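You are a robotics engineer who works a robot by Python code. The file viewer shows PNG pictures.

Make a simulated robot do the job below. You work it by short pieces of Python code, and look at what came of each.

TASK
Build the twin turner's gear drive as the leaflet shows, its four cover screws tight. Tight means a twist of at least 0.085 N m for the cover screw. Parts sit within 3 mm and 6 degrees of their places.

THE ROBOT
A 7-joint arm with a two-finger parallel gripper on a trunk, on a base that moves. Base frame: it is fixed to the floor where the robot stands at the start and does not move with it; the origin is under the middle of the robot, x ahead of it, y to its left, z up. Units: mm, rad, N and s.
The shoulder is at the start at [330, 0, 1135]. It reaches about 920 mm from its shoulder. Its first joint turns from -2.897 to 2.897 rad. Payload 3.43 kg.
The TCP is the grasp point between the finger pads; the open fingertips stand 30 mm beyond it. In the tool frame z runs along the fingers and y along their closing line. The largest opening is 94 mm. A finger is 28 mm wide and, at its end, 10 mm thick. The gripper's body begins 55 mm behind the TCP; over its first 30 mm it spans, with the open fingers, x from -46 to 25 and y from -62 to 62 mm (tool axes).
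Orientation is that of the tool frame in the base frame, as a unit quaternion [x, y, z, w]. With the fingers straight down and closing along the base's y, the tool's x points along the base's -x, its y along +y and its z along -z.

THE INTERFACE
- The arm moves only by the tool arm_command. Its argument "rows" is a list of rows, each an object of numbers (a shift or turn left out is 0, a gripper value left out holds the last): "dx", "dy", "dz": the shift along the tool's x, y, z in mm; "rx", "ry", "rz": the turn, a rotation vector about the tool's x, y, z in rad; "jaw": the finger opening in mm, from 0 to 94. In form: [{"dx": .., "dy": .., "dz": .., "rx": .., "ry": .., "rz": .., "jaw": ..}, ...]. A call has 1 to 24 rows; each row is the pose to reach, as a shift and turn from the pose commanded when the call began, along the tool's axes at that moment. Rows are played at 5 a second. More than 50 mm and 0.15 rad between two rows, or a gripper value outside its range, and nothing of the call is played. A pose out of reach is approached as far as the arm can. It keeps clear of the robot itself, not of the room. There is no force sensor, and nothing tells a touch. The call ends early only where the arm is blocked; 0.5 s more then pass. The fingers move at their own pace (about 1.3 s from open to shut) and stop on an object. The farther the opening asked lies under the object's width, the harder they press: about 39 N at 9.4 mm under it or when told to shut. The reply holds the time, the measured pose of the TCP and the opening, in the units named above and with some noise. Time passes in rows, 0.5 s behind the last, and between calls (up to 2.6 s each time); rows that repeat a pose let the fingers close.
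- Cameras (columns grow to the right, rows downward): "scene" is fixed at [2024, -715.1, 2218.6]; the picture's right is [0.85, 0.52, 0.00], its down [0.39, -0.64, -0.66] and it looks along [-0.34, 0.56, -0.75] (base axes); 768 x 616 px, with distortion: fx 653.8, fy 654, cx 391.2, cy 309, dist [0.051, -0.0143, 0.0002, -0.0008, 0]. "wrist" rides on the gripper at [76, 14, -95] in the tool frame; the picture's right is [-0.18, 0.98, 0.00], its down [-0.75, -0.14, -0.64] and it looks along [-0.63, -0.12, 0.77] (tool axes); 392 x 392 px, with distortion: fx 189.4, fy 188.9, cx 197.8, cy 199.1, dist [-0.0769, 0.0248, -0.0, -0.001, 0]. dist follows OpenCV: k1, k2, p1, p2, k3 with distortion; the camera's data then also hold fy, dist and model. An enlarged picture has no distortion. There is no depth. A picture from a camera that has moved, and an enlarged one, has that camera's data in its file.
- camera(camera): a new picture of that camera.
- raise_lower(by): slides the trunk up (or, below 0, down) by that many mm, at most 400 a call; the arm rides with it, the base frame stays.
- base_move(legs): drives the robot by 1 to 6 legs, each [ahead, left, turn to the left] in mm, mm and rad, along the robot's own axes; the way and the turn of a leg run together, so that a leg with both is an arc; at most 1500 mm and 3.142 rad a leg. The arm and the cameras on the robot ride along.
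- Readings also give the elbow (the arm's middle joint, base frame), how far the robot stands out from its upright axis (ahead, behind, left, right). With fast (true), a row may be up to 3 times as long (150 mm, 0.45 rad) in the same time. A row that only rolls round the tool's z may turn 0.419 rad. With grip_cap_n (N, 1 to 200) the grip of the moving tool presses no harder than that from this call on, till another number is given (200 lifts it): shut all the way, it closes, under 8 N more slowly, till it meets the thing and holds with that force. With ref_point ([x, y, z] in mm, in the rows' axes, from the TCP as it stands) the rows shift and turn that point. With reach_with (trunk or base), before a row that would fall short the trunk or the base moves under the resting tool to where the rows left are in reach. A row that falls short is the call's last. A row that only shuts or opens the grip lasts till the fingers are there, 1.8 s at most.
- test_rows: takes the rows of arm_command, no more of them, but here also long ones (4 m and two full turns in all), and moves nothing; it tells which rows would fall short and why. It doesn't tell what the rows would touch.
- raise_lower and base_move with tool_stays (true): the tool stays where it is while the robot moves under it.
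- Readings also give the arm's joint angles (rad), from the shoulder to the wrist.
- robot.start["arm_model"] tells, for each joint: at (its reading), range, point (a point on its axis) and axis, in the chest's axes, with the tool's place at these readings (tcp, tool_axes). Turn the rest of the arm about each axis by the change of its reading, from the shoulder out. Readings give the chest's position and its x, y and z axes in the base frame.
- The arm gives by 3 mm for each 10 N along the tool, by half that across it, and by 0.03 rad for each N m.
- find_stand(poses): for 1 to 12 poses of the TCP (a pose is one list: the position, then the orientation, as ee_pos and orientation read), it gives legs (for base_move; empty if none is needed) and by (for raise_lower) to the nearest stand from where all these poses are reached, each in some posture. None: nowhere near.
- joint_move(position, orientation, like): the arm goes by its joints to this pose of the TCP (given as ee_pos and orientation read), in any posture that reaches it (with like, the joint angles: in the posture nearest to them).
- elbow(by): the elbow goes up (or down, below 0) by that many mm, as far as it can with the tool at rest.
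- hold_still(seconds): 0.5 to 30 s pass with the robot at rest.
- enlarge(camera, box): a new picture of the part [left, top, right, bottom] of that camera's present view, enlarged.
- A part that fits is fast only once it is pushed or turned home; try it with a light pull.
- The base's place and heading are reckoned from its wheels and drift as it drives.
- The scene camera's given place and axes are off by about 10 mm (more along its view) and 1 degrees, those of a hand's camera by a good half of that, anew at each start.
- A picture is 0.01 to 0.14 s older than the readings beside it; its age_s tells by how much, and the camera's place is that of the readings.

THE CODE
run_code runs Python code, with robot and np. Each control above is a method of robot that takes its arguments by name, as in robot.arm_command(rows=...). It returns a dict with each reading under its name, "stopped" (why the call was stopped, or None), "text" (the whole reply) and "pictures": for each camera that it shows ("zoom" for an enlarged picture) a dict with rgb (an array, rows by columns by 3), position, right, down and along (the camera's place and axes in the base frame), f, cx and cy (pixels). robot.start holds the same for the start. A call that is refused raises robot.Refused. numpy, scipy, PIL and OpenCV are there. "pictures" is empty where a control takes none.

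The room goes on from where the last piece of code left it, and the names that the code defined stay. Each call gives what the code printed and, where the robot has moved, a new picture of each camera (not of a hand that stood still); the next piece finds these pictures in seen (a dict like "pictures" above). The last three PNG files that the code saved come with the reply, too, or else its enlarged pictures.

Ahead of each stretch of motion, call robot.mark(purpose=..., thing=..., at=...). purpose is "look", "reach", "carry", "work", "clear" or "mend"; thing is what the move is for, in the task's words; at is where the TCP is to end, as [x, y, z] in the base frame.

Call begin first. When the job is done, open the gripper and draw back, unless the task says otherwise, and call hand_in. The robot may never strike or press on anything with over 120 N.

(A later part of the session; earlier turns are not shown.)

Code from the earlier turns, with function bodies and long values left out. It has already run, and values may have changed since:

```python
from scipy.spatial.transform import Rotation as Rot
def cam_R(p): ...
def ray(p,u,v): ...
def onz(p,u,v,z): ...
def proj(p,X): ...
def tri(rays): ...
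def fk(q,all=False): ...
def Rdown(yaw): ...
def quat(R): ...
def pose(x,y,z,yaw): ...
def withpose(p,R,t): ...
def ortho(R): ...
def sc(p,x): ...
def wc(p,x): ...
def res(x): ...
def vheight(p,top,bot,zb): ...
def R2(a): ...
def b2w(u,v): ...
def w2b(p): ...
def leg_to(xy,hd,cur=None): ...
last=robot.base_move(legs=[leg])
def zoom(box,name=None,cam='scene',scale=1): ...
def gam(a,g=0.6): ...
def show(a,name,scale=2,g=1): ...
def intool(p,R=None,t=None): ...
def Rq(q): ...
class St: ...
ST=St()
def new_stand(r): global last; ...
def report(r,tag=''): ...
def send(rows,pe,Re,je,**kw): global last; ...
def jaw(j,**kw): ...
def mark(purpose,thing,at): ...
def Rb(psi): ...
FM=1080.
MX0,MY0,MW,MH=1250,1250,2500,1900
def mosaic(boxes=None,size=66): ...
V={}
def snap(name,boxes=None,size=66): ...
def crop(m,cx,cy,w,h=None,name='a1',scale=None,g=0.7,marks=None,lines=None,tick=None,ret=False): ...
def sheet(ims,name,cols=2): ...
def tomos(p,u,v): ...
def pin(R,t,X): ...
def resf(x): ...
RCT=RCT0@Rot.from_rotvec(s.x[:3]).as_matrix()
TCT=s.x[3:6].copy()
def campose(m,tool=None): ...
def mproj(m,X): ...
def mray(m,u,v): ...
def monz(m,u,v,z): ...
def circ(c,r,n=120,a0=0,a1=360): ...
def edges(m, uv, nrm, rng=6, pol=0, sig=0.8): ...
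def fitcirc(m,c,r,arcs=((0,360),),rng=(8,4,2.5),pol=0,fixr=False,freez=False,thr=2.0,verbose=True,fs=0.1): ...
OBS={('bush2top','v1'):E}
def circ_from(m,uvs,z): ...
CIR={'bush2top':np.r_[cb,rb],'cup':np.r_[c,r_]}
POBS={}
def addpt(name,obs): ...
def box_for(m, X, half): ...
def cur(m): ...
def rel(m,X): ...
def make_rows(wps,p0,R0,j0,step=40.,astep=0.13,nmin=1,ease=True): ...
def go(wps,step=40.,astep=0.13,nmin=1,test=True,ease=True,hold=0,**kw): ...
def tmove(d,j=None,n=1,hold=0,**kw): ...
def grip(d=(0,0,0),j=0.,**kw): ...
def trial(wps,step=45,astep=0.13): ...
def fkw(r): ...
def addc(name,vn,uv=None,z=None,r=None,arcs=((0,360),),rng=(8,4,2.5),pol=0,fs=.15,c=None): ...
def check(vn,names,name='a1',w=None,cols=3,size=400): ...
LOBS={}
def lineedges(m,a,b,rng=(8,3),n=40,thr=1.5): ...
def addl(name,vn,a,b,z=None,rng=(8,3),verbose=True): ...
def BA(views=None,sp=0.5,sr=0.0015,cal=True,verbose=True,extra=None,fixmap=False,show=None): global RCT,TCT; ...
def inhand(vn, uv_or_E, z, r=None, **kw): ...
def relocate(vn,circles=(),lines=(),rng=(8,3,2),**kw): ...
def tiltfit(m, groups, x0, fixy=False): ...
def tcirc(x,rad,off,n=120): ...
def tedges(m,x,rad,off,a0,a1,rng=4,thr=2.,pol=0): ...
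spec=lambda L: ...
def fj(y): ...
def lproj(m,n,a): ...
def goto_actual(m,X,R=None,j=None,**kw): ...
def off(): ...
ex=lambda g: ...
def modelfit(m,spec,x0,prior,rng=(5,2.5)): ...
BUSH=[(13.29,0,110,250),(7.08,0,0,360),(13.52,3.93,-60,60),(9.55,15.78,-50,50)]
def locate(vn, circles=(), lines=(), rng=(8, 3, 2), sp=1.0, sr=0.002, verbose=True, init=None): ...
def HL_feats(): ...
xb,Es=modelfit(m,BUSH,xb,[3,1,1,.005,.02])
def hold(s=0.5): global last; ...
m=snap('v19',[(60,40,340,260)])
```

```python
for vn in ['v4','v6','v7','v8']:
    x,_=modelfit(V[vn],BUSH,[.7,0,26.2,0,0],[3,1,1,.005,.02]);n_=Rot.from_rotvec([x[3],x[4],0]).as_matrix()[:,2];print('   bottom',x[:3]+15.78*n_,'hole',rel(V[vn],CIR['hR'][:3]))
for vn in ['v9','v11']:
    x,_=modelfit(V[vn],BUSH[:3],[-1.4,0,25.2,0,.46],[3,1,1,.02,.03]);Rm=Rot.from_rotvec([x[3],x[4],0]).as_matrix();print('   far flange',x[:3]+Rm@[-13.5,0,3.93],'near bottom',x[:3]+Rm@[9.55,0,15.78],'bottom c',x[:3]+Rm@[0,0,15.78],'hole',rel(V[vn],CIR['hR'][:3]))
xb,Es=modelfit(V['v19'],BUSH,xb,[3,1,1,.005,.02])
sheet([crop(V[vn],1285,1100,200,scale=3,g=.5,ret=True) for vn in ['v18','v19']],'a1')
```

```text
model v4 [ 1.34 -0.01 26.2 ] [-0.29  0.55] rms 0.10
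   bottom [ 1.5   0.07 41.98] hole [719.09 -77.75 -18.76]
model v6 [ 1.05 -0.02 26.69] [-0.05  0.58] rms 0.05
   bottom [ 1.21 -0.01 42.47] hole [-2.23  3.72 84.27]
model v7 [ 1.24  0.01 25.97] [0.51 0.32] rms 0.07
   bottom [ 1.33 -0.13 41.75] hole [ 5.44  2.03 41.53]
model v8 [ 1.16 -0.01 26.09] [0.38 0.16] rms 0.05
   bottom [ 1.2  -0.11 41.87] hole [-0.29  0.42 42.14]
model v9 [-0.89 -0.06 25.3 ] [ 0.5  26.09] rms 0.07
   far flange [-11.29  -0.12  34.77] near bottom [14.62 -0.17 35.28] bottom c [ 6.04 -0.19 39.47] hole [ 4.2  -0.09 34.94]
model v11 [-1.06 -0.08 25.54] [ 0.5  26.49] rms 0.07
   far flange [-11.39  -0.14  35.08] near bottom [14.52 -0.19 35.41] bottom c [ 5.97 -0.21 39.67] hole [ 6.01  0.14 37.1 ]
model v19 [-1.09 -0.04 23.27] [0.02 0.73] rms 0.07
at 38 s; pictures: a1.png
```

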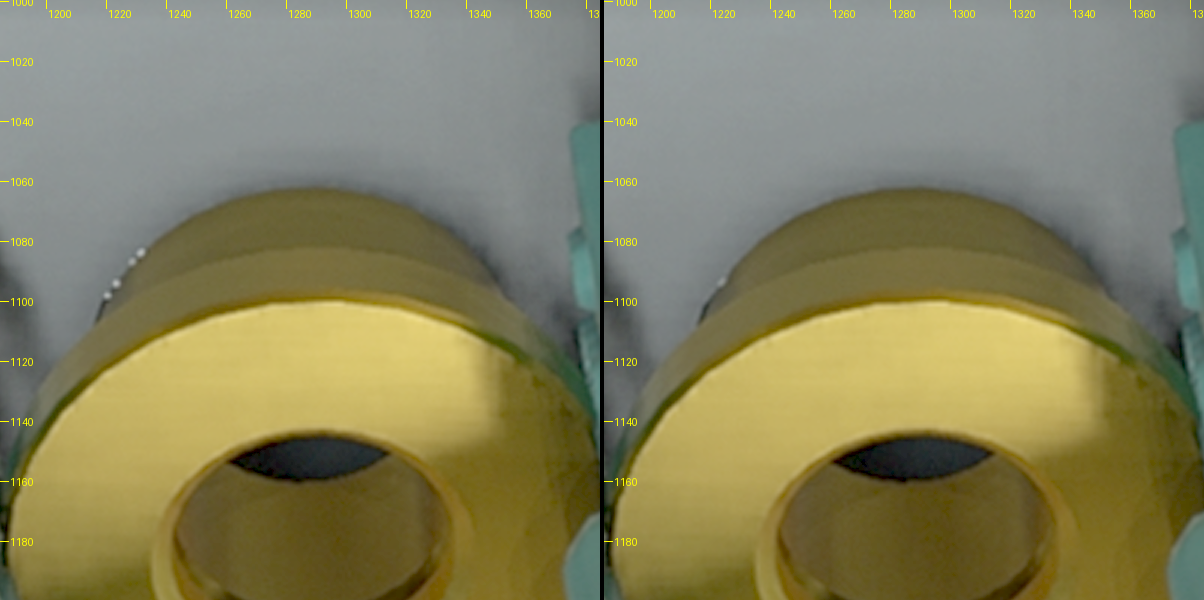

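```python
def viewbush(vn,init):
    global xb
    m=snap(vn,[(60,40,340,260)]);locate(vn,**HL_feats(),init=init,rng=(10,4,2))
    xb,Es=modelfit(m,BUSH[:3],xb,[3,1,1,.005,.05]);print('hole',rel(m,CIR['hL'][:3]))
    crop(m,1285,1140,260,name='a2',scale=3,g=.5,lines=[np.concatenate([tcirc(xb,a,b) for a,b,_,_ in BUSH]),(mproj(m,circ(CIR['hL'][:3],CIR['hL'][3])),(255,255,255))])
r=go([(ST.p+ST.R@[-.8,-.4,0.3],),(ST.p+ST.R@[-.8,-.4,1.6],)],step=.8,ease=False)
viewbush('v20','v19')
```

```text
t=39.1 stopped=None fk=[1062.03  114.    899.21] ee=[1064.4, 114.3, 898.3] fk-cmd=[-2.   -1.78  0.64] rot(mrad,tool)=[ 0.96  1.9  -2.48] grip=25.0 q=[-1.25, 1.36, -1.466, 1.714, -1.766, 1.7, 0.222] trunk=[-335.0, 275.0]
locate v20 [1062.34  113.49  898.82] tool-fk [ 0.31 -0.51 -0.39] tool-cmd [-1.69 -2.29  0.26] [-0.17 -0.51 -1.44] {'pLB': (120, 0.2), 'pLF': (120, 0.1), 'iL': (120, 0.2), 'eL': (40, 0.2), 'eB': (40, 0.2)}
model v20 [-1.05 -0.04 23.23] [0.   0.78] rms 0.07
hole [-0.77  0.05 36.47]
at 39 s; pictures: scene, wrist, a2.png
```

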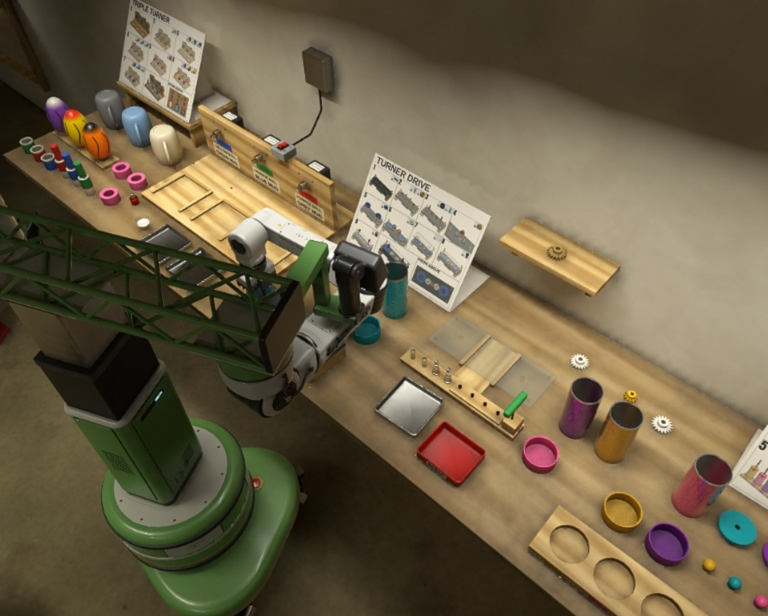

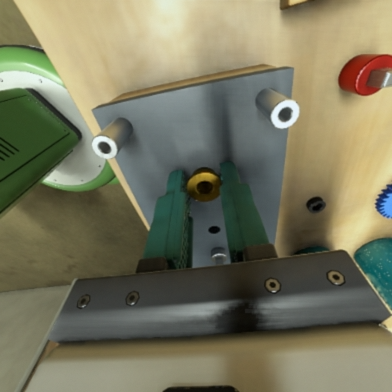

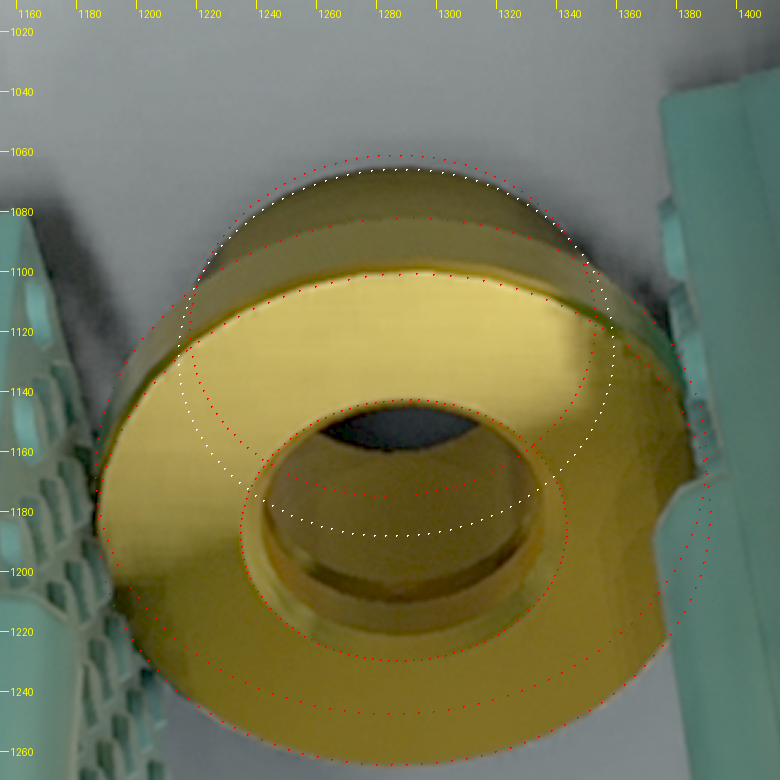

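```python
r=send([dict(dz=2.5),dict(dz=5.),dict(dz=5.,jaw=36.)],ST.p+ST.R@[0,0,5],ST.R,36.)
m=snap('v21',[(140,130,270,260)]);m['tool']=(m['fk'][0]+[.2,-.8,0],m['fk'][1])
crop(m,1285,1140,400,name='a2',scale=2,g=.5,lines=[(mproj(m,circ(CIR['hL'][:3]+[0,0,4],13.3)),(255,255,255))])
m=V['v5']
sheet([crop(m,1640,485,160,scale=3,ret=True),crop(m,1635,695,160,scale=3,ret=True),crop(m,1630,880,200,scale=2.4,ret=True),crop(m,1625,1025,200,scale=2.4,ret=True),crop(V['v6'],1960,1490,160,scale=3,ret=True),crop(V['v11'],1880,1350,320,scale=1.5,ret=True)],'a3',3)
```

```text
t=40.2 stopped=None fk=[1061.61  113.91  894.34] ee=[1063.2, 113.3, 893.3] fk-cmd=[-2.42 -1.88  0.77] rot(mrad,tool)=[ 1.82 -0.22 -2.41] grip=36.2 q=[-1.251, 1.354, -1.473, 1.71, -1.772, 1.695, 0.22] trunk=[-335.0, 275.0]
at 40 s; pictures: scene, wrist, a2.png, a3.png
```

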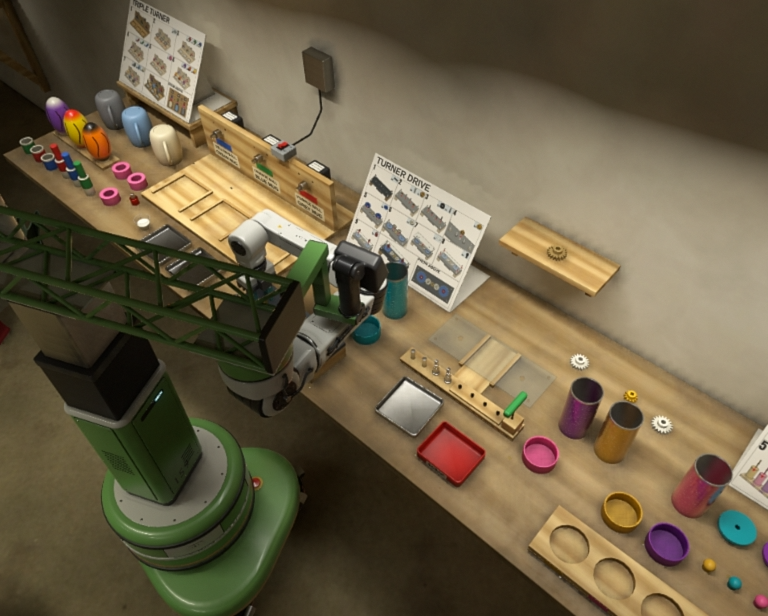

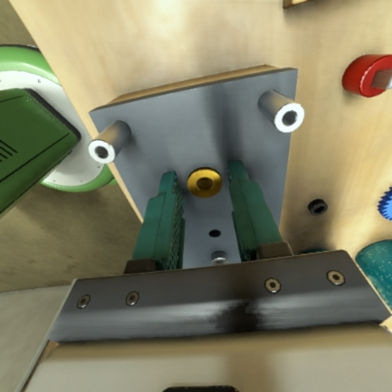

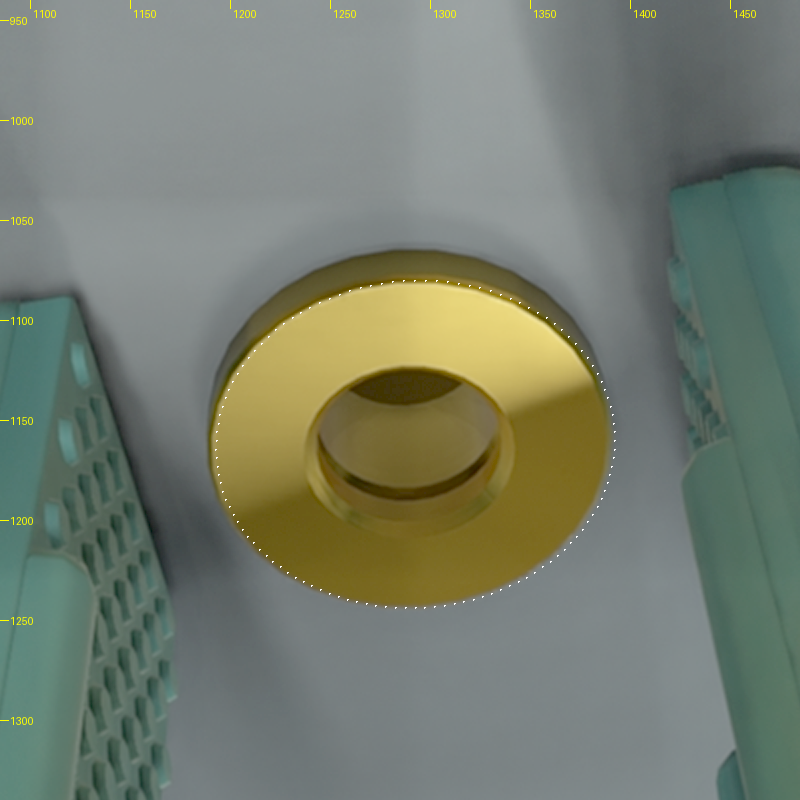

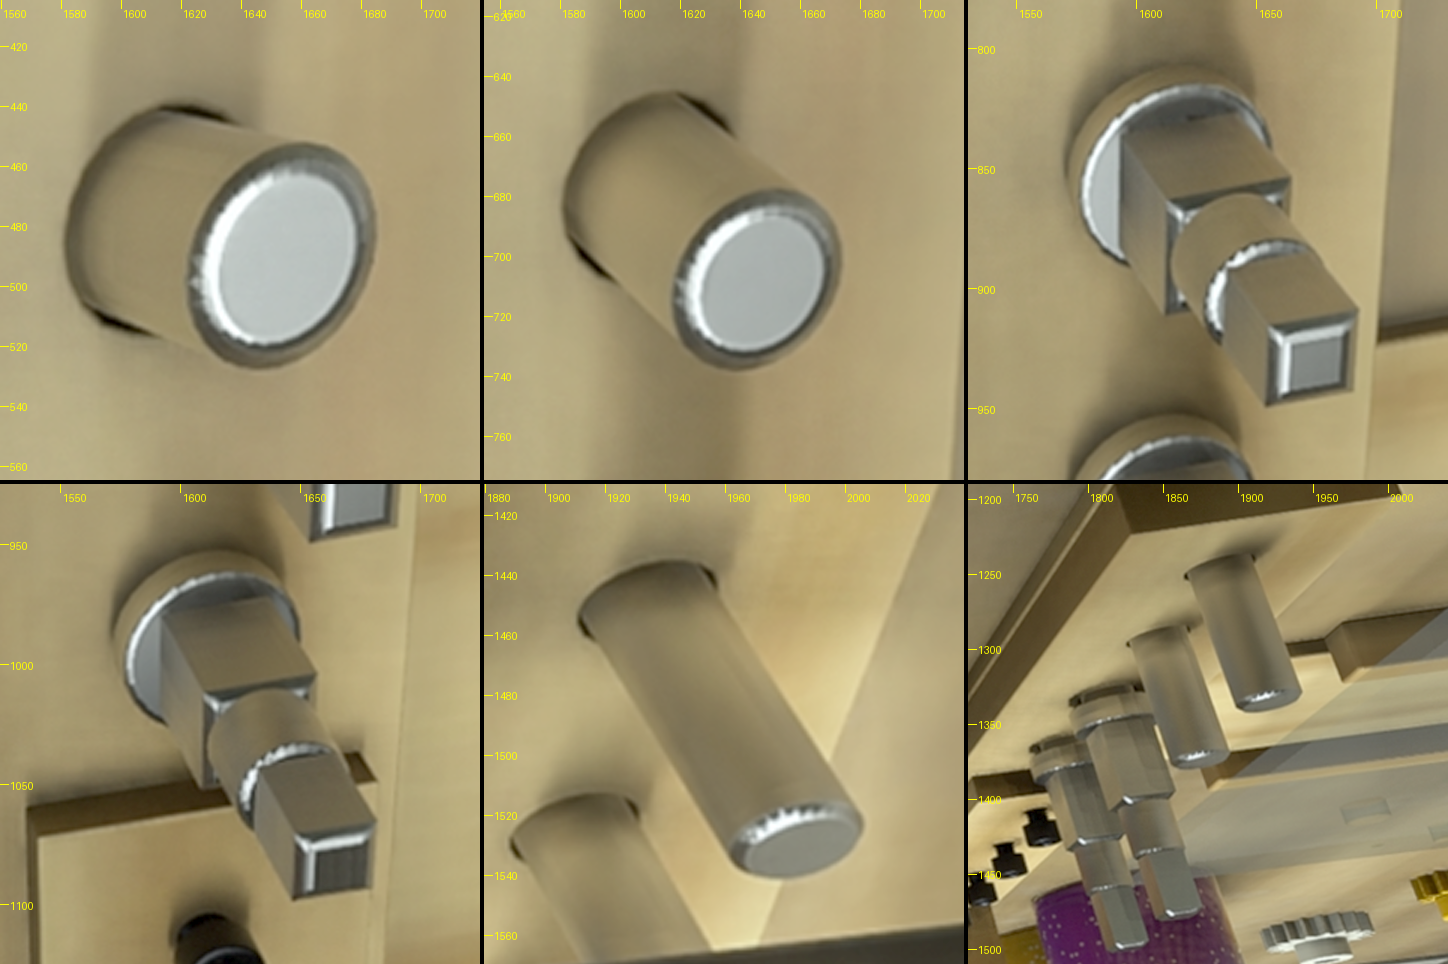

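```python
for nm,o in dict(pin1={'v5':(1655.5,490.5),'v6':(1984,1530),'v11':(1921,1335)},pin2={'v5':(1647.5,708.5),'v11':(1874,1373.5)},sh1={'v5':(1673,930),'v11':(1861,1476)},sh2={'v5':(1665,1083),'v11':(1826,1497)}).items():
    X,e=tri([mray(V[k],*uv) for k,uv in o.items()]);print(nm,X,np.array(e));globals()[nm]=X
print(monz(V['v5'],1615,477,819.9),fitcirc(V['v5'],pin1,4.6,rng=(4,2))[1])
```

```text
pin1 [1495.19  199.16  849.02] [0.27 0.46 0.33]
pin2 [1533.77  192.8   848.48] [0.3 0.3]
sh1 [1572.4   186.46  874.36] [0.07 0.07]
sh2 [1611.37  180.06  874.06] [0.12 0.12]
circle v5 [1494.83  198.81  849.02] d=9.50 n 109 / 110 rms 0.107
[1494.84  199.31  819.9 ] 4.752087756755355
at 40 s; pictures: none, as the robot has not moved
```

```python
mark('reach','pin (idler axle)',pin1+[0,0,12])
o=np.array([.8,1.2,-.5])
r=go([(ST.p+[3,0,38],None,None,30),([1130,112,945],None,26.),([1340,150,945],),(pin1+o+[-15,-5,62],Rb(0)),(pin1+o+[0,0,40],None,None,20)],step=45)
m=snap('v22');show(m['rgb'],'a1',0.5)
```

```text
t=43.5 stopped=None fk=[1496.5   198.39  885.82] ee=[1497.0, 198.3, 885.3] fk-cmd=[ 0.5  -1.97 -2.7 ] rot(mrad,tool)=[ 0.1   1.8  -2.33] grip=26.3 q=[-0.155, 1.435, -1.581, 1.85, -1.703, 1.597, -0.749] trunk=[-335.0, 275.0]
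at 43 s; pictures: scene, wrist, a1.png
```

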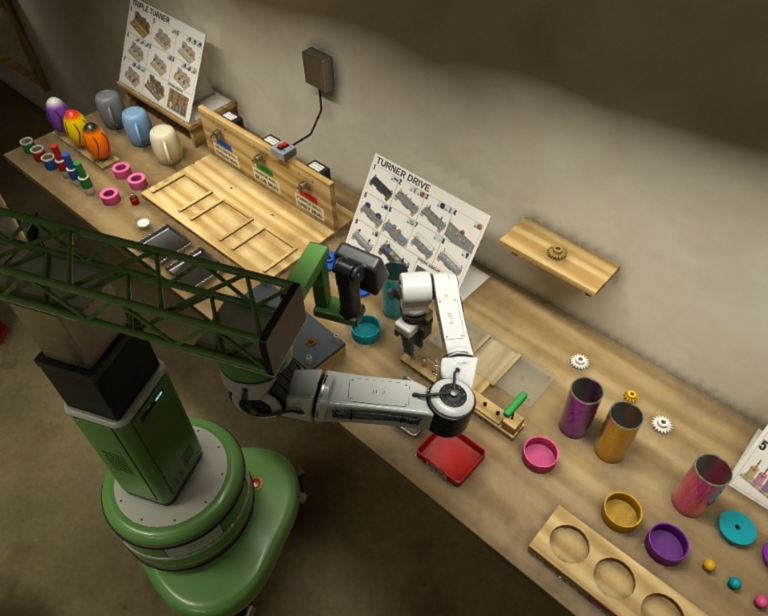

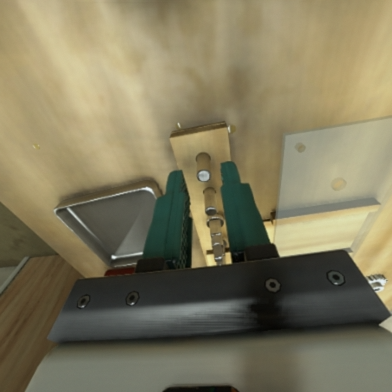

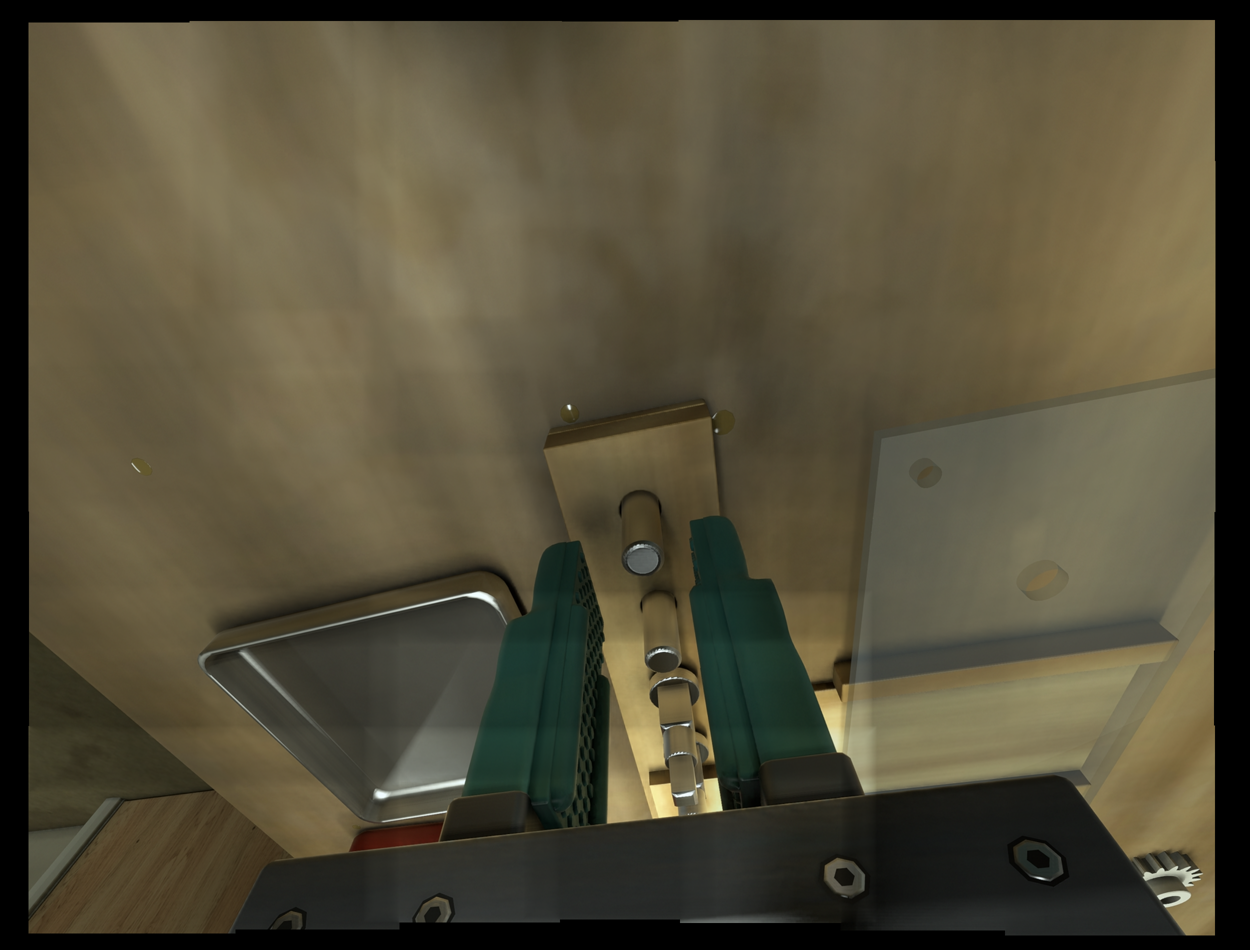

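```python
m=V['v22'];print(last['chest position'])
c,r_,E=fitcirc(m,monz(m,1286,1119,848.8),4.75,rng=(4,2));e=rel(m,c);print(e)
ims=[crop(m,1285,1060,240,scale=2,lines=[E],ret=True),crop(m,1090,897,80,scale=4,ret=True,g='auto'),crop(m,1424,832,80,scale=4,ret=True,g='auto')];sheet(ims,'a1',3)
d=e-[0,0,12]
r=send([dict(dx=d[0],dy=d[1],dz=d[2]*.45),dict(dx=d[0],dy=d[1],dz=d[2]*.85),dict(dx=d[0],dy=d[1],dz=d[2]),dict(dx=d[0],dy=d[1],dz=d[2],jaw=0.)],ST.p+ST.R@d,ST.R,0.)
m=snap('v23',[(140,130,270,260)]);crop(m,1285,1180,360,name='a2',scale=2.3,g=.6)
```

```text
[1391.9, -216.3, 1137.0]
circle v22 [1495.57  198.69  848.8 ] d=9.64 n 95 / 96 rms 0.102
[ 0.9   0.15 37.02]
 t=45.2 stopped=None fk=[1495.17  199.49  862.32] ee=[1496.0, 198.7, 861.3] fk-cmd=[ 0.04 -1.17 -1.17] rot(mrad,tool)=[ 1.65  0.99 -0.92] grip=10.4 q=[-0.159, 1.407, -1.62, 1.836, -1.74, 1.567, -0.752] trunk=[-335.0, 275.0]
at 45 s; pictures: scene, wrist, a1.png, a2.png
```

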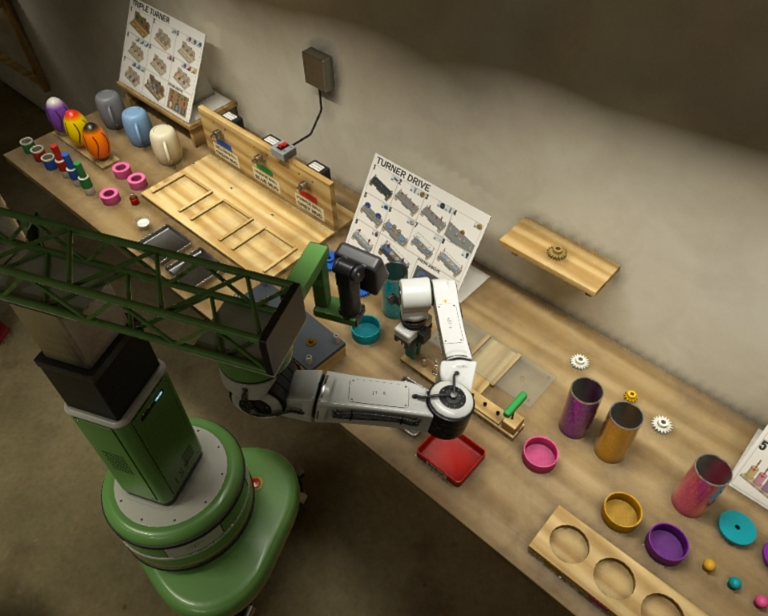

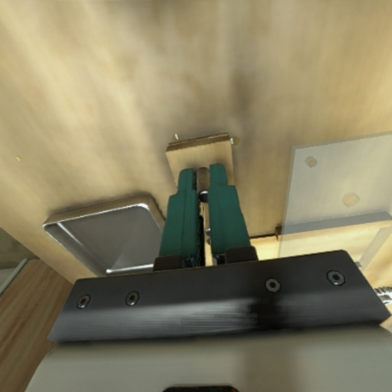

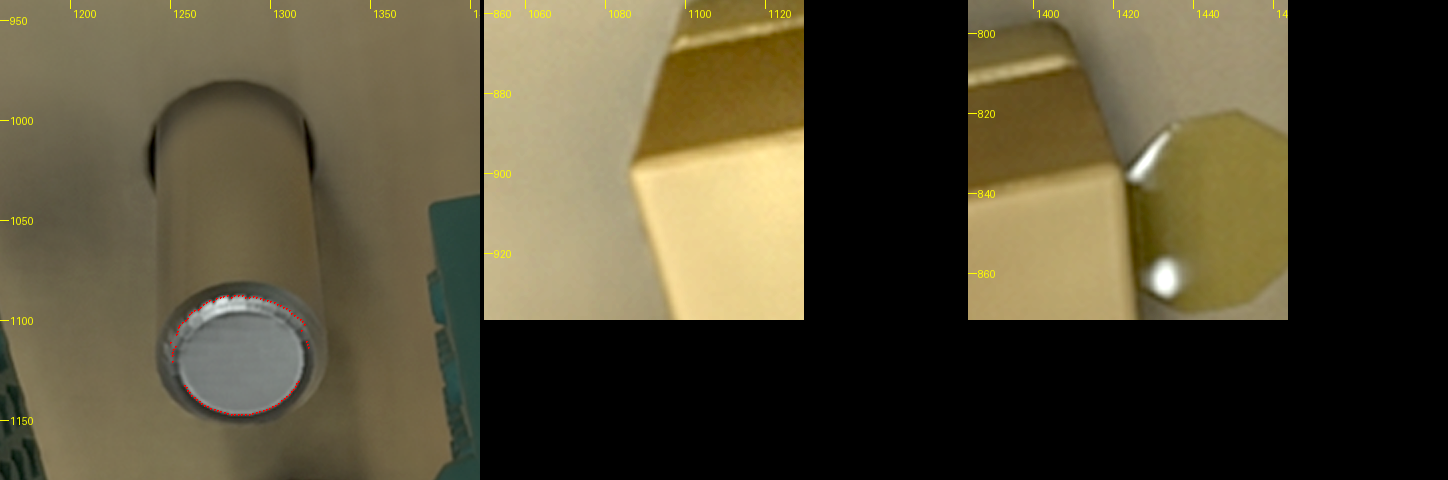

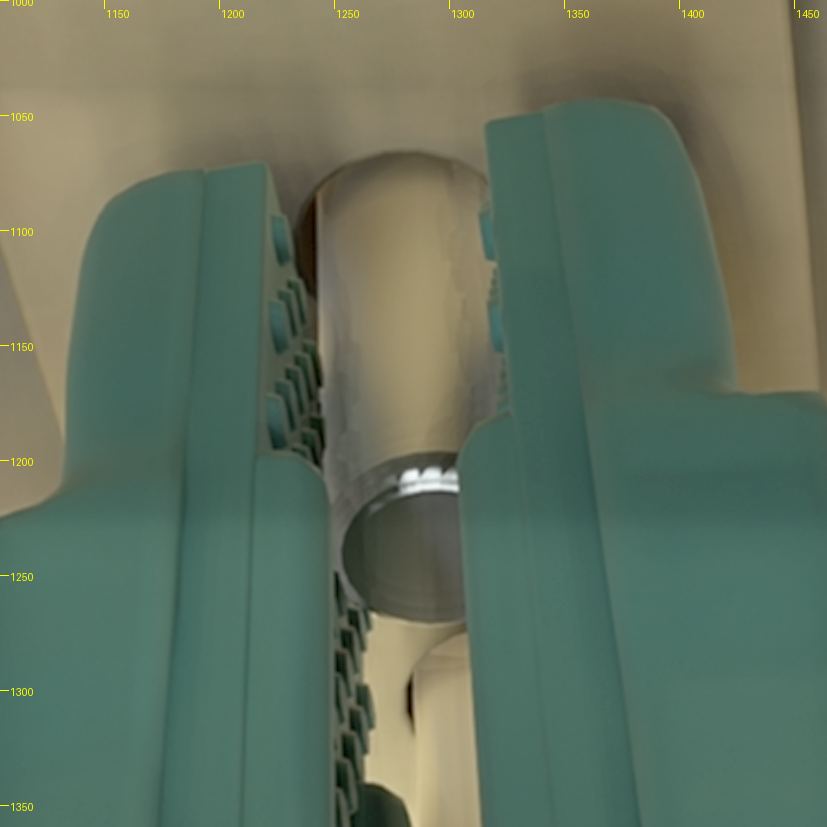

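```python
tg=CIR['iR'][:3]+[0,0,57+9];o=np.array([1.,1.8,0])
mark('carry','pin (idler axle)',CIR['iR'][:3]+[0,0,43])
r=go([(ST.p+[0,0,12],None,None,12),(ST.p+[0,0,40],None,None,25),([1440,190,942],),([1290,150,948],),(tg+o+[10,10,10],Rb(-2.4)),(tg+o,None,None,10)],step=40)
m=snap('v24');show(m['rgb'],'a1',0.5);crop(m,1285,1080,400,name='a2',scale=2.2,g=.6)
```

```text
t=48.1 stopped=None fk=[1199.2    83.07  929.09] ee=[1199.1, 83.6, 927.9] fk-cmd=[-0.21 -3.21  0.77] rot(mrad,tool)=[0.26 0.56 0.02] grip=10.4 q=[-0.881, 1.45, -1.499, 2.105, -1.639, 1.693, 0.269] trunk=[-335.0, 275.0]
at 48 s; pictures: scene, wrist, a1.png, a2.png
```

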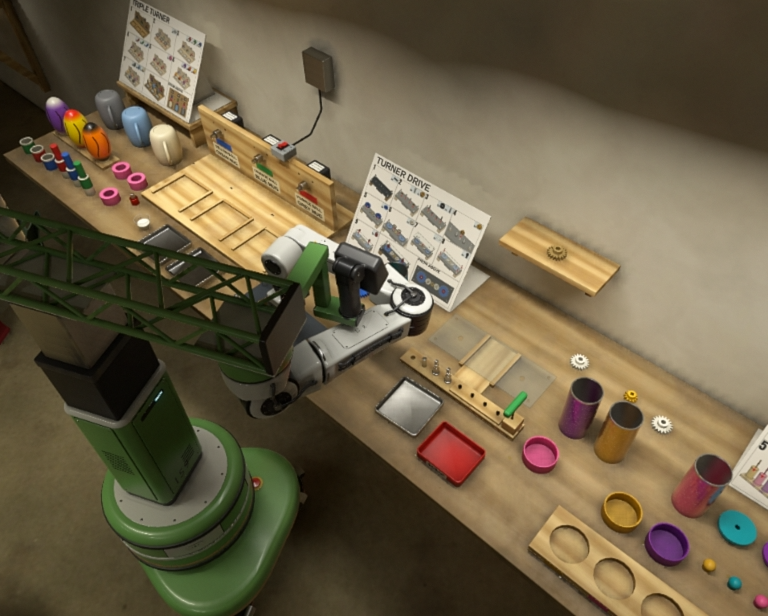

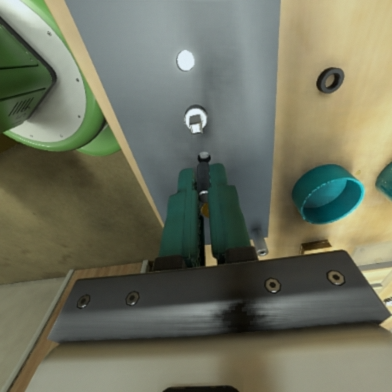

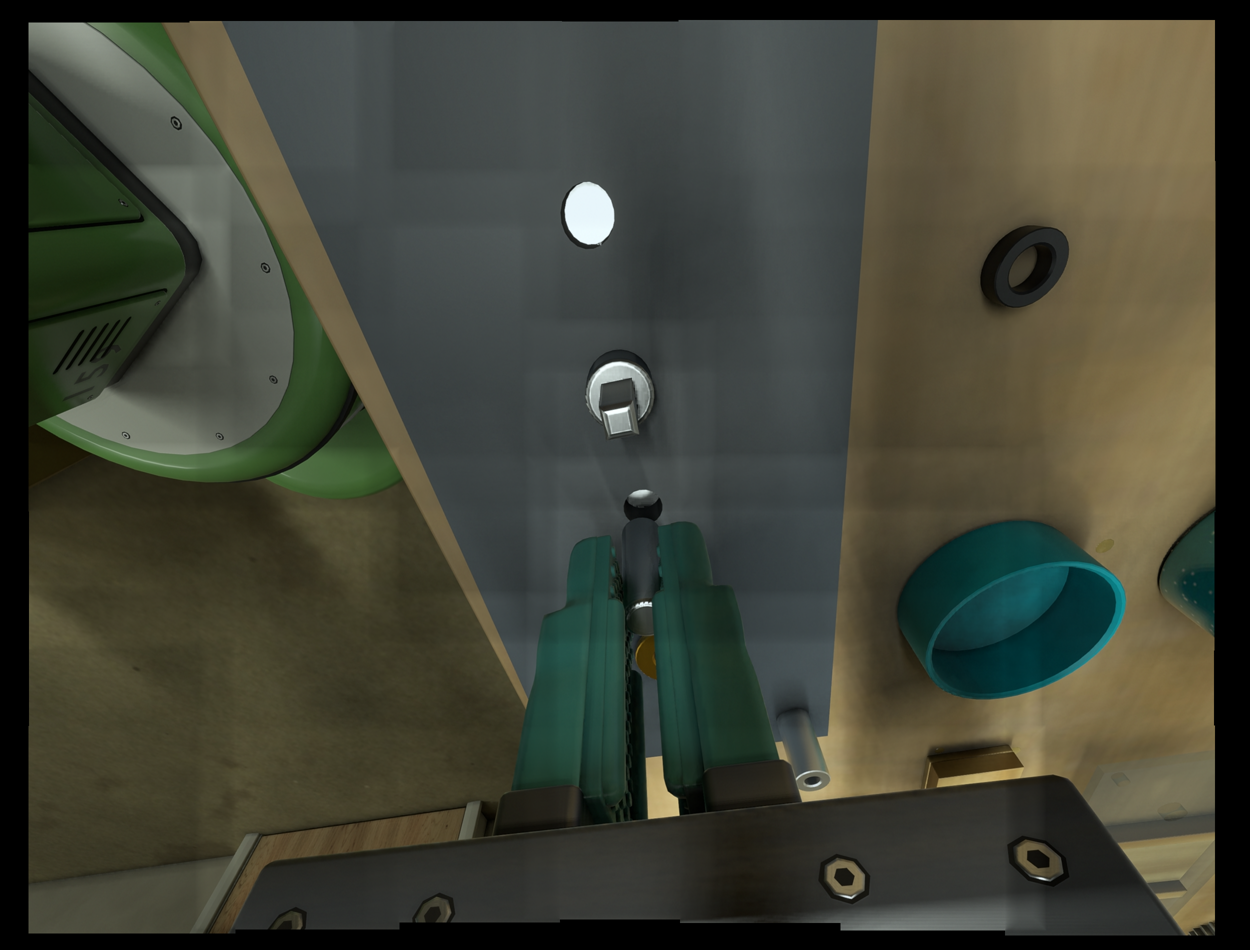

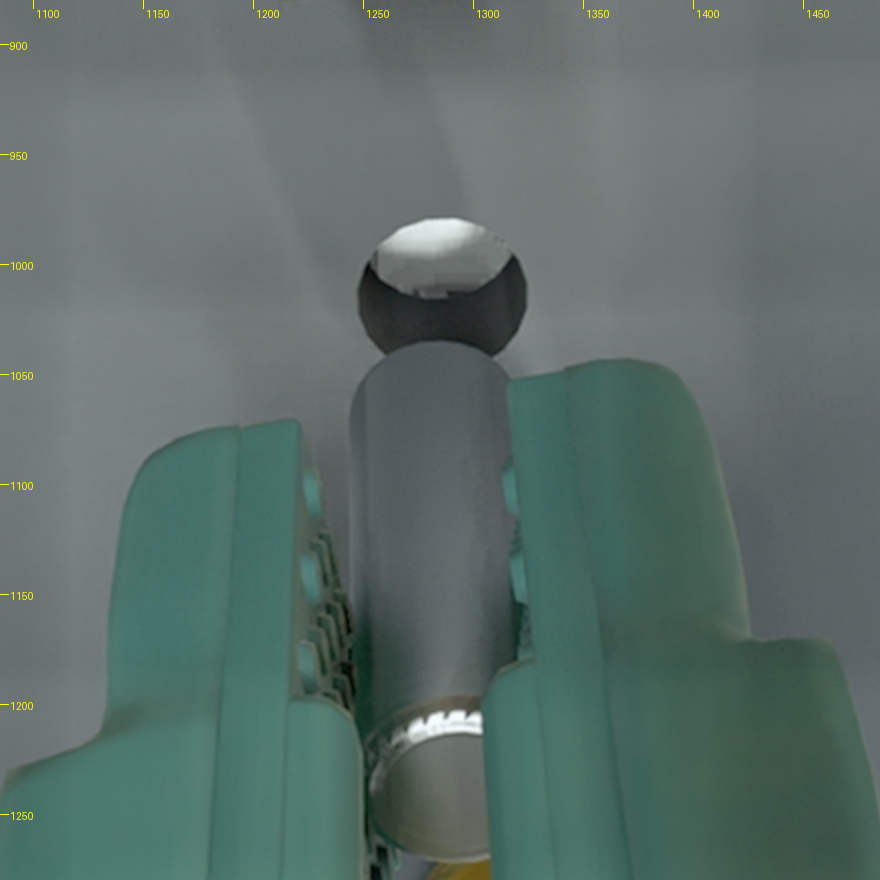

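```python
def tz(u,v,z):
    D=RCT@np.array([(u-MX0)/FM,(v-MY0)/FM,1.]);return TCT+D*(z-TCT[2])/D[2]
def tx(u,v,x):
    D=RCT@np.array([(u-MX0)/FM,(v-MY0)/FM,1.]);return TCT+D*(x-TCT[0])/D[0]
m=V['v24']
locate('v24',['iL',('iR',[(50,290)]),'tcup'],[('eB',-90,60),('eF',-70,20)],rng=(12,4,2));print('hole',rel(m,CIR['iR'][:3]))
# rack view before the grip
POBS[('rk1','v22')]=np.array([1086.3,897.5]);POBS[('rk2','v22')]=np.array([1423,832.5])
locate('v22',sp=.4,sr=.001)
for vn,top_far,top_near in [('v22',(1286,1151),(1285,1080.5)),('v23',(1292,1270),(1291,1196))]:
    mm=V[vn];z=cur(mm)[0][2]-(848.8-1.5);a,b=tz(*top_far,z),tz(*top_near,z);print(vn,z,a,b,(a+b)/2,np.linalg.norm(a-b))
print('rack hole near',tz(1281,980,cur(V['v22'])[0][2]-819.9),tz(1281,1065.5,cur(V['v23'])[0][2]-819.9))
for x in [5,5.5,6,6.5]: print(x,tx(1282,1034.5,x))
print('hole bottom',[tx(1285,1016,rel(m,CIR['iR'][:3])[0]-6.15)])
sheet([crop(m,1282,1060,130,scale=5,ret=True,g='auto'),crop(m,1288,1230,130,scale=5,ret=True,g='auto')],'a1')
```

```text
locate v24 [1199.83   82.8   928.38] tool-fk [ 0.63 -0.27 -0.7 ] tool-cmd [ 0.42 -3.48  0.07] [ 1.84 -0.13  1.7 ] {'iL': (56, 3.7), 'iR': (78, 1.2), 'tcup': (119, 0.4), 'eB': (40, 0.9), 'eF': (40, 0.5)}
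hole [ 1.68  1.25 66.07]
locate v22 [1496.06  198.42  885.59] tool-fk [-0.44  0.03 -0.23] tool-cmd [ 0.06 -1.94 -2.93] [-0.03  0.06  0.13] {'rk1': (2, 0.5), 'rk2': (2, 0.8)}
v22 38.288706764223775 [-5.5  -0.79 38.29] [ 6.    1.05 38.29] [ 0.25  0.13 38.29] 11.644405373936182
v23 15.02352691892861 [-8.05 -1.11 15.02] [ 3.67  0.75 15.02] [-2.19 -0.18 15.02] 11.869361834409919
rack hole near [ 7.64  1.47 65.69] [ 6.04  0.61 42.42]
5 [ 5.    0.84 53.2 ]
5.5 [ 5.5   0.91 52.26]
6 [ 6.    0.97 51.33]
6.5 [ 6.5   1.04 50.4 ]
hole bottom [array([-4.47,  0.32, 77.18])]
at 48 s; pictures: a1.png
```

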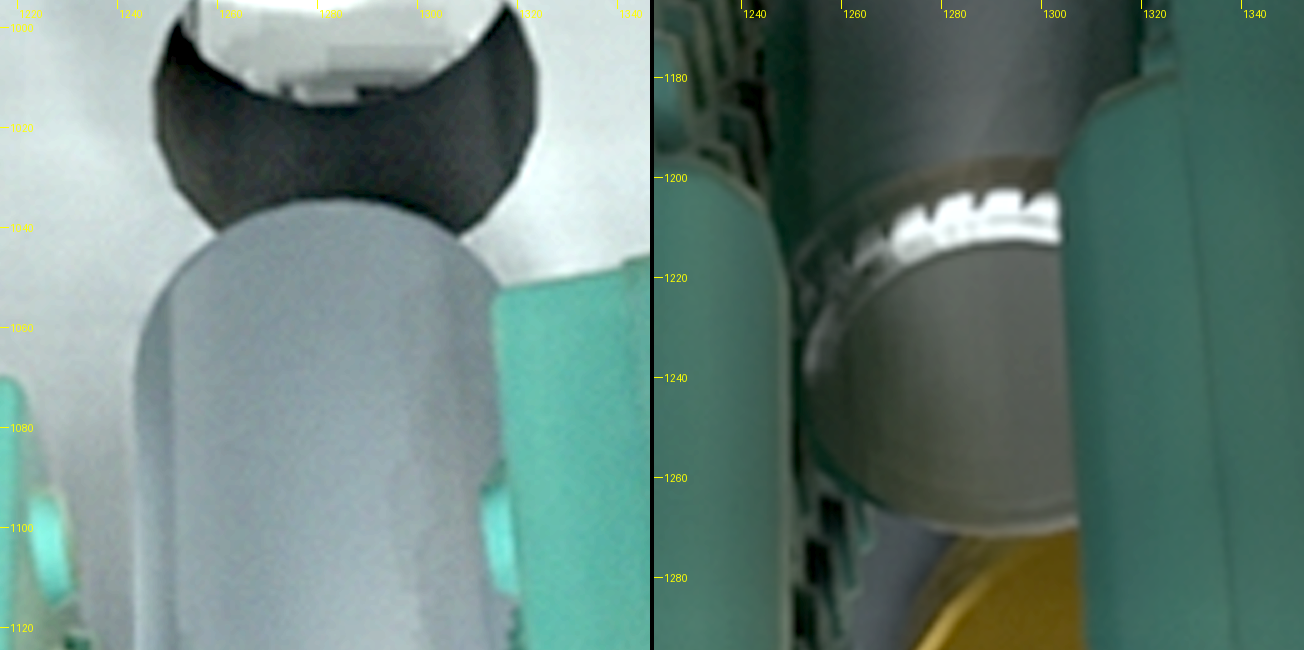

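```python
del OBS[('iL','v24')];del m['tool']
locate('v24',[('iL',[(-60,-5)]),('iR',[(50,290)]),'tcup'],[('eB',-90,60),('eF',-70,20)],rng=(12,4,2)) if False else None
for k in [k for k in OBS if k[1]=='v24']: del OBS[k]
locate('v24',[('iR',[(60,280)]),'tcup'],[('eB',-90,60),('eF',-70,20)],rng=(12,4,2));print('hole',rel(m,CIR['iR'][:3]))
E,a,b,sd=lineedges(m,(1243.5,1072),(1245,1125),rng=(3,2));print(a,b,sd)
E2,a2,b2,sd=lineedges(m,(1245.5,1140),(1248,1200),rng=(3,2));print(a2,b2,sd)
def hom(E): E=np.atleast_2d(E);return np.c_[(E-[MX0,MY0])/FM,np.ones(len(E))]@RCT.T
def sil(E,x,rad):
    n=Rot.from_rotvec([x[3],x[4],0]).as_matrix()[:,2];D=hom(E);N=np.cross(D,n);N/=np.linalg.norm(N,axis=1)[:,None];return np.abs(N@(x[:3]-TCT))-rad
for tl in [0,1,2,3,4]:
    x=np.array([-2.19,0,15.02,0,np.radians(tl)]);print(tl,sil([a,b,a2,b2],x,6.))
crop(m,1270,1140,200,name='a1',scale=4.4,g='auto',lines=[E,E2])
```

```text
locate v24 [1199.47   83.05  928.55] tool-fk [ 0.28 -0.02 -0.54] tool-cmd [ 0.06 -3.22  0.23] [ 0.52 -0.74 -0.1 ] {'iR': (71, 0.3), 'tcup': (119, 0.3), 'eB': (40, 0.2), 'eF': (40, 0.1)}
hole [ 1.34  1.14 66.23]
[1243.48 1072.  ] [1243.1  1125.05] 0.4439912550705232
[1243.  1140.1] [1244.98 1200.13] 0.48376431641638457
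0 [0.28 0.3  0.31 0.01]
1 [ 0.15  0.22  0.23 -0.01]
2 [ 0.02  0.14  0.17 -0.04]
3 [-0.1   0.06  0.1  -0.06]
4 [-0.21 -0.01  0.04 -0.08]
at 48 s; pictures: a1.png
```

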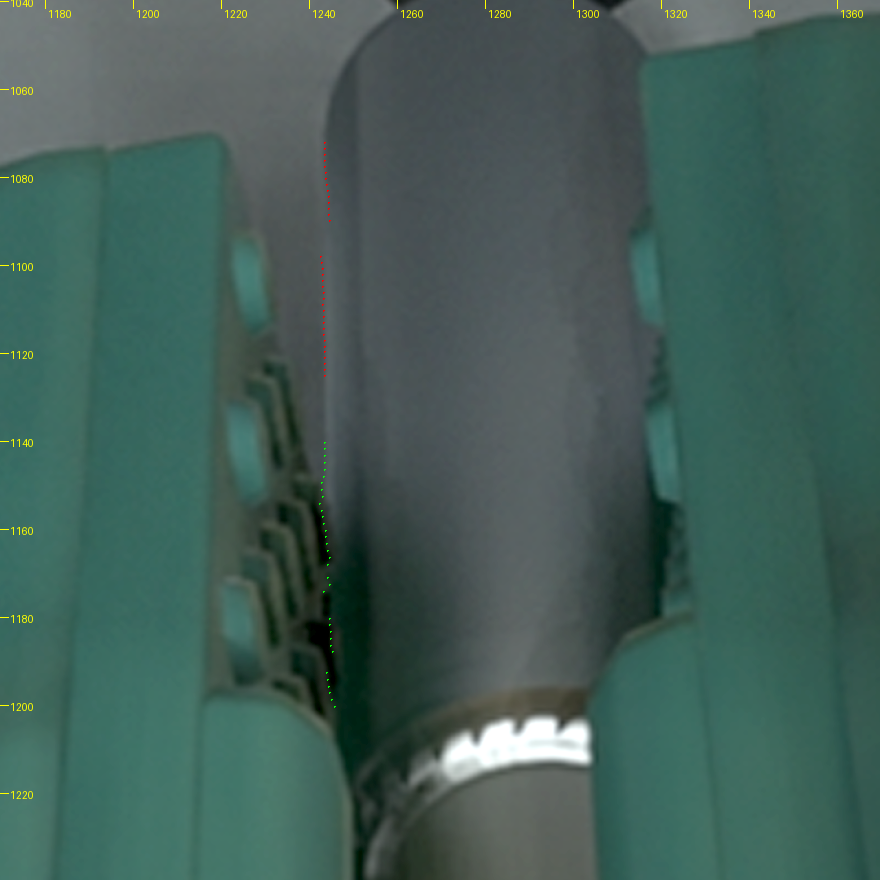

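```python
def aim(m,P,X,R=None):
    # command that puts tool point P at world point X, with actual orientation R
    p0,R0=cur(m);pc,Rc=m['cmd'];R=R0 if R is None else R
    return np.array(X)-R@np.array(P)+(pc-p0),R@R0.T@Rc
def upright(m,n):
    p0,R0=cur(m);a=R0@n;v=np.cross(a,[0,0,-1.]);return Rot.from_rotvec(v).as_matrix()@R0
Pb=np.array([-.55,0,53.8]);n_=np.array([np.sin(np.radians(2.2)),0,1.]);Rn=upright(m,n_)
r=go([aim(m,Pb,CIR['iR'][:3]+[0,0,5],Rn)+(None,5),aim(m,Pb,CIR['iR'][:3]+[0,0,1.5],Rn)+(None,2)],ease=False)
m=snap('v25',[(80,40,392,260)])
locate('v25',['tcup'],[('eB',-90,60),('eF',-60,0)],rng=(12,4,2),init='v24');print('hole',rel(m,CIR['iR'][:3]))
locate('v25',[('iR',[(120,220)])],rng=(4,2));print('hole',rel(m,CIR['iR'][:3]))
crop(m,1285,1080,200,name='a2',scale=4,g='auto',lines=[mproj(m,circ(CIR['iR'][:3],CIR['iR'][3])),pin(RCT,TCT,circ([-.57,0,52.4],6))])
```

```text
t=49.2 stopped=None fk=[1195.06   86.17  917.23] ee=[1195.3, 85.4, 917.0] fk-cmd=[-0.73 -2.07 -0.1 ] rot(mrad,tool)=[ 2.1   0.76 -0.12] grip=10.4 q=[-0.911, 1.447, -1.531, 2.068, -1.649, 1.7, 0.265] trunk=[-335.0, 275.0]
locate v25 [1195.22   86.    916.97] tool-fk [ 0.16 -0.18 -0.26] tool-cmd [-0.57 -2.25 -0.36] [-0.38  2.41  0.16] {'tcup': (115, 0.3), 'eB': (40, 0.2), 'eF': (40, 0.2)}
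hole [-1.47 -0.68 54.74]
locate v25 [1194.93   86.01  916.98] tool-fk [-0.13 -0.16 -0.24] tool-cmd [-0.86 -2.23 -0.34] [ 0.46 -0.26 -0.8 ] {'tcup': (115, 0.4), 'iR': (33, 1.0), 'eB': (40, 0.4), 'eF': (40, 0.1)}
hole [-1.75 -0.65 54.77]
at 49 s; pictures: scene, wrist, a2.png
```

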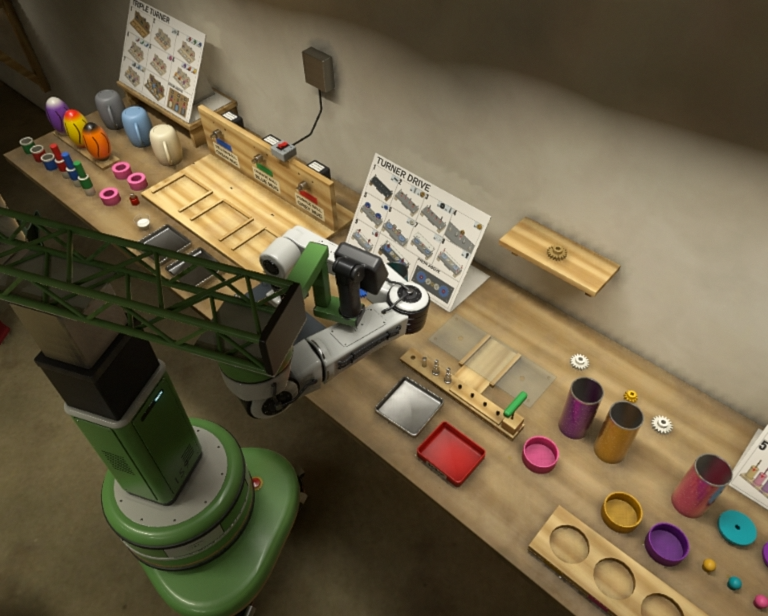

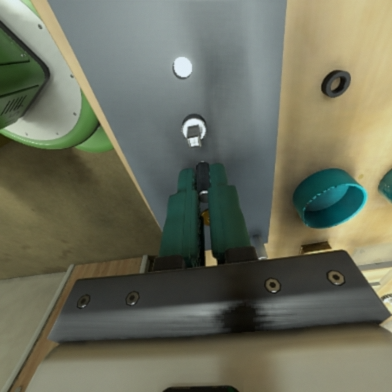

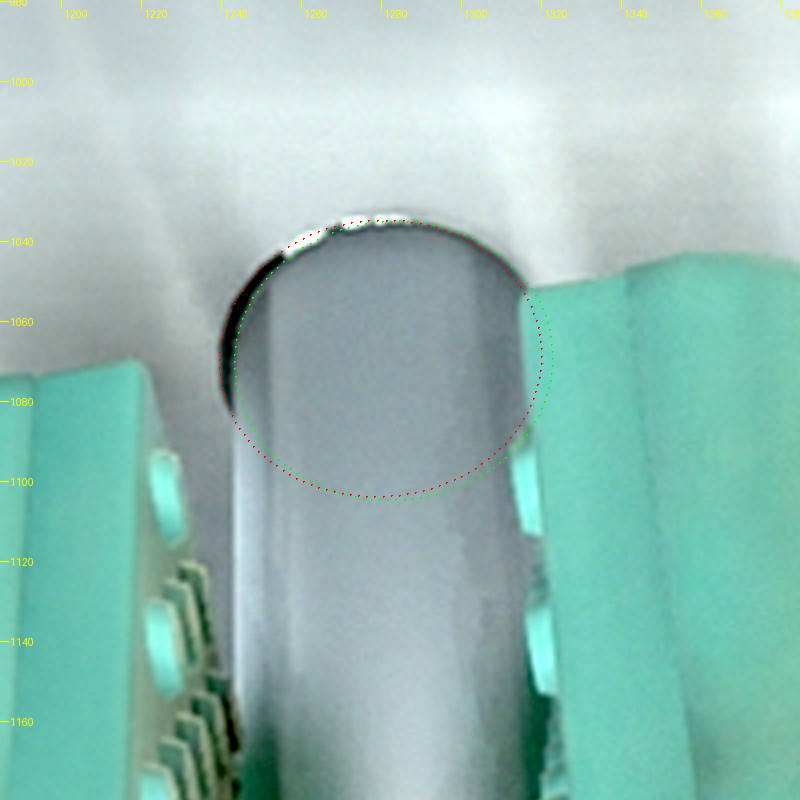

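```python
def seq(ds,j=None,**kw):
    # tool-frame offsets from the present command, one per row
    rows=[dict(dx=float(d[0]),dy=float(d[1]),dz=float(d[2])) for d in ds]
    if j is not None: rows.append(dict(rows[-1],jaw=float(j)))
    return send(rows,ST.p+ST.R@np.array(ds[-1],float),ST.R,ST.jaw if j is None else float(j),**kw)
ex_,ey_=-.9,-.65
r=seq([(ex_,ey_,0),(ex_,ey_,1),(ex_+.05,ey_,2),(ex_+.1,ey_,3.2),(ex_+.15,ey_,4.5)])
m=snap('v26',[(80,40,392,260)])
locate('v26',['tcup'],[('eB',-90,60),('eF',-60,0)],rng=(12,4,2),init='v24');print('hole',rel(m,CIR['iR'][:3]))
crop(m,1285,1140,300,name='a2',scale=3,g='auto',lines=[mproj(m,circ(CIR['iR'][:3],CIR['iR'][3])),pin(RCT,TCT,circ([-2.19,0,15.02],6))])
```

```text
t=50.5 stopped=None fk=[1194.8    85.89  915.31] ee=[1195.0, 86.6, 913.6] fk-cmd=[-1.75 -1.52  2.45] rot(mrad,tool)=[1.73 4.44 0.14] grip=10.4 q=[-0.909, 1.443, -1.534, 2.07, -1.655, 1.696, 0.265] trunk=[-335.0, 275.0]
locate v26 [1195.27   85.46  914.46] tool-fk [ 0.47 -0.43 -0.85] tool-cmd [-1.28 -1.95  1.6 ] [-1.71  0.11  0.01] {'tcup': (90, 0.3), 'eB': (40, 0.2), 'eF': (40, 0.1)}
hole [-1.46 -0.14 52.22]
at 50 s; pictures: scene, wrist, a2.png
```

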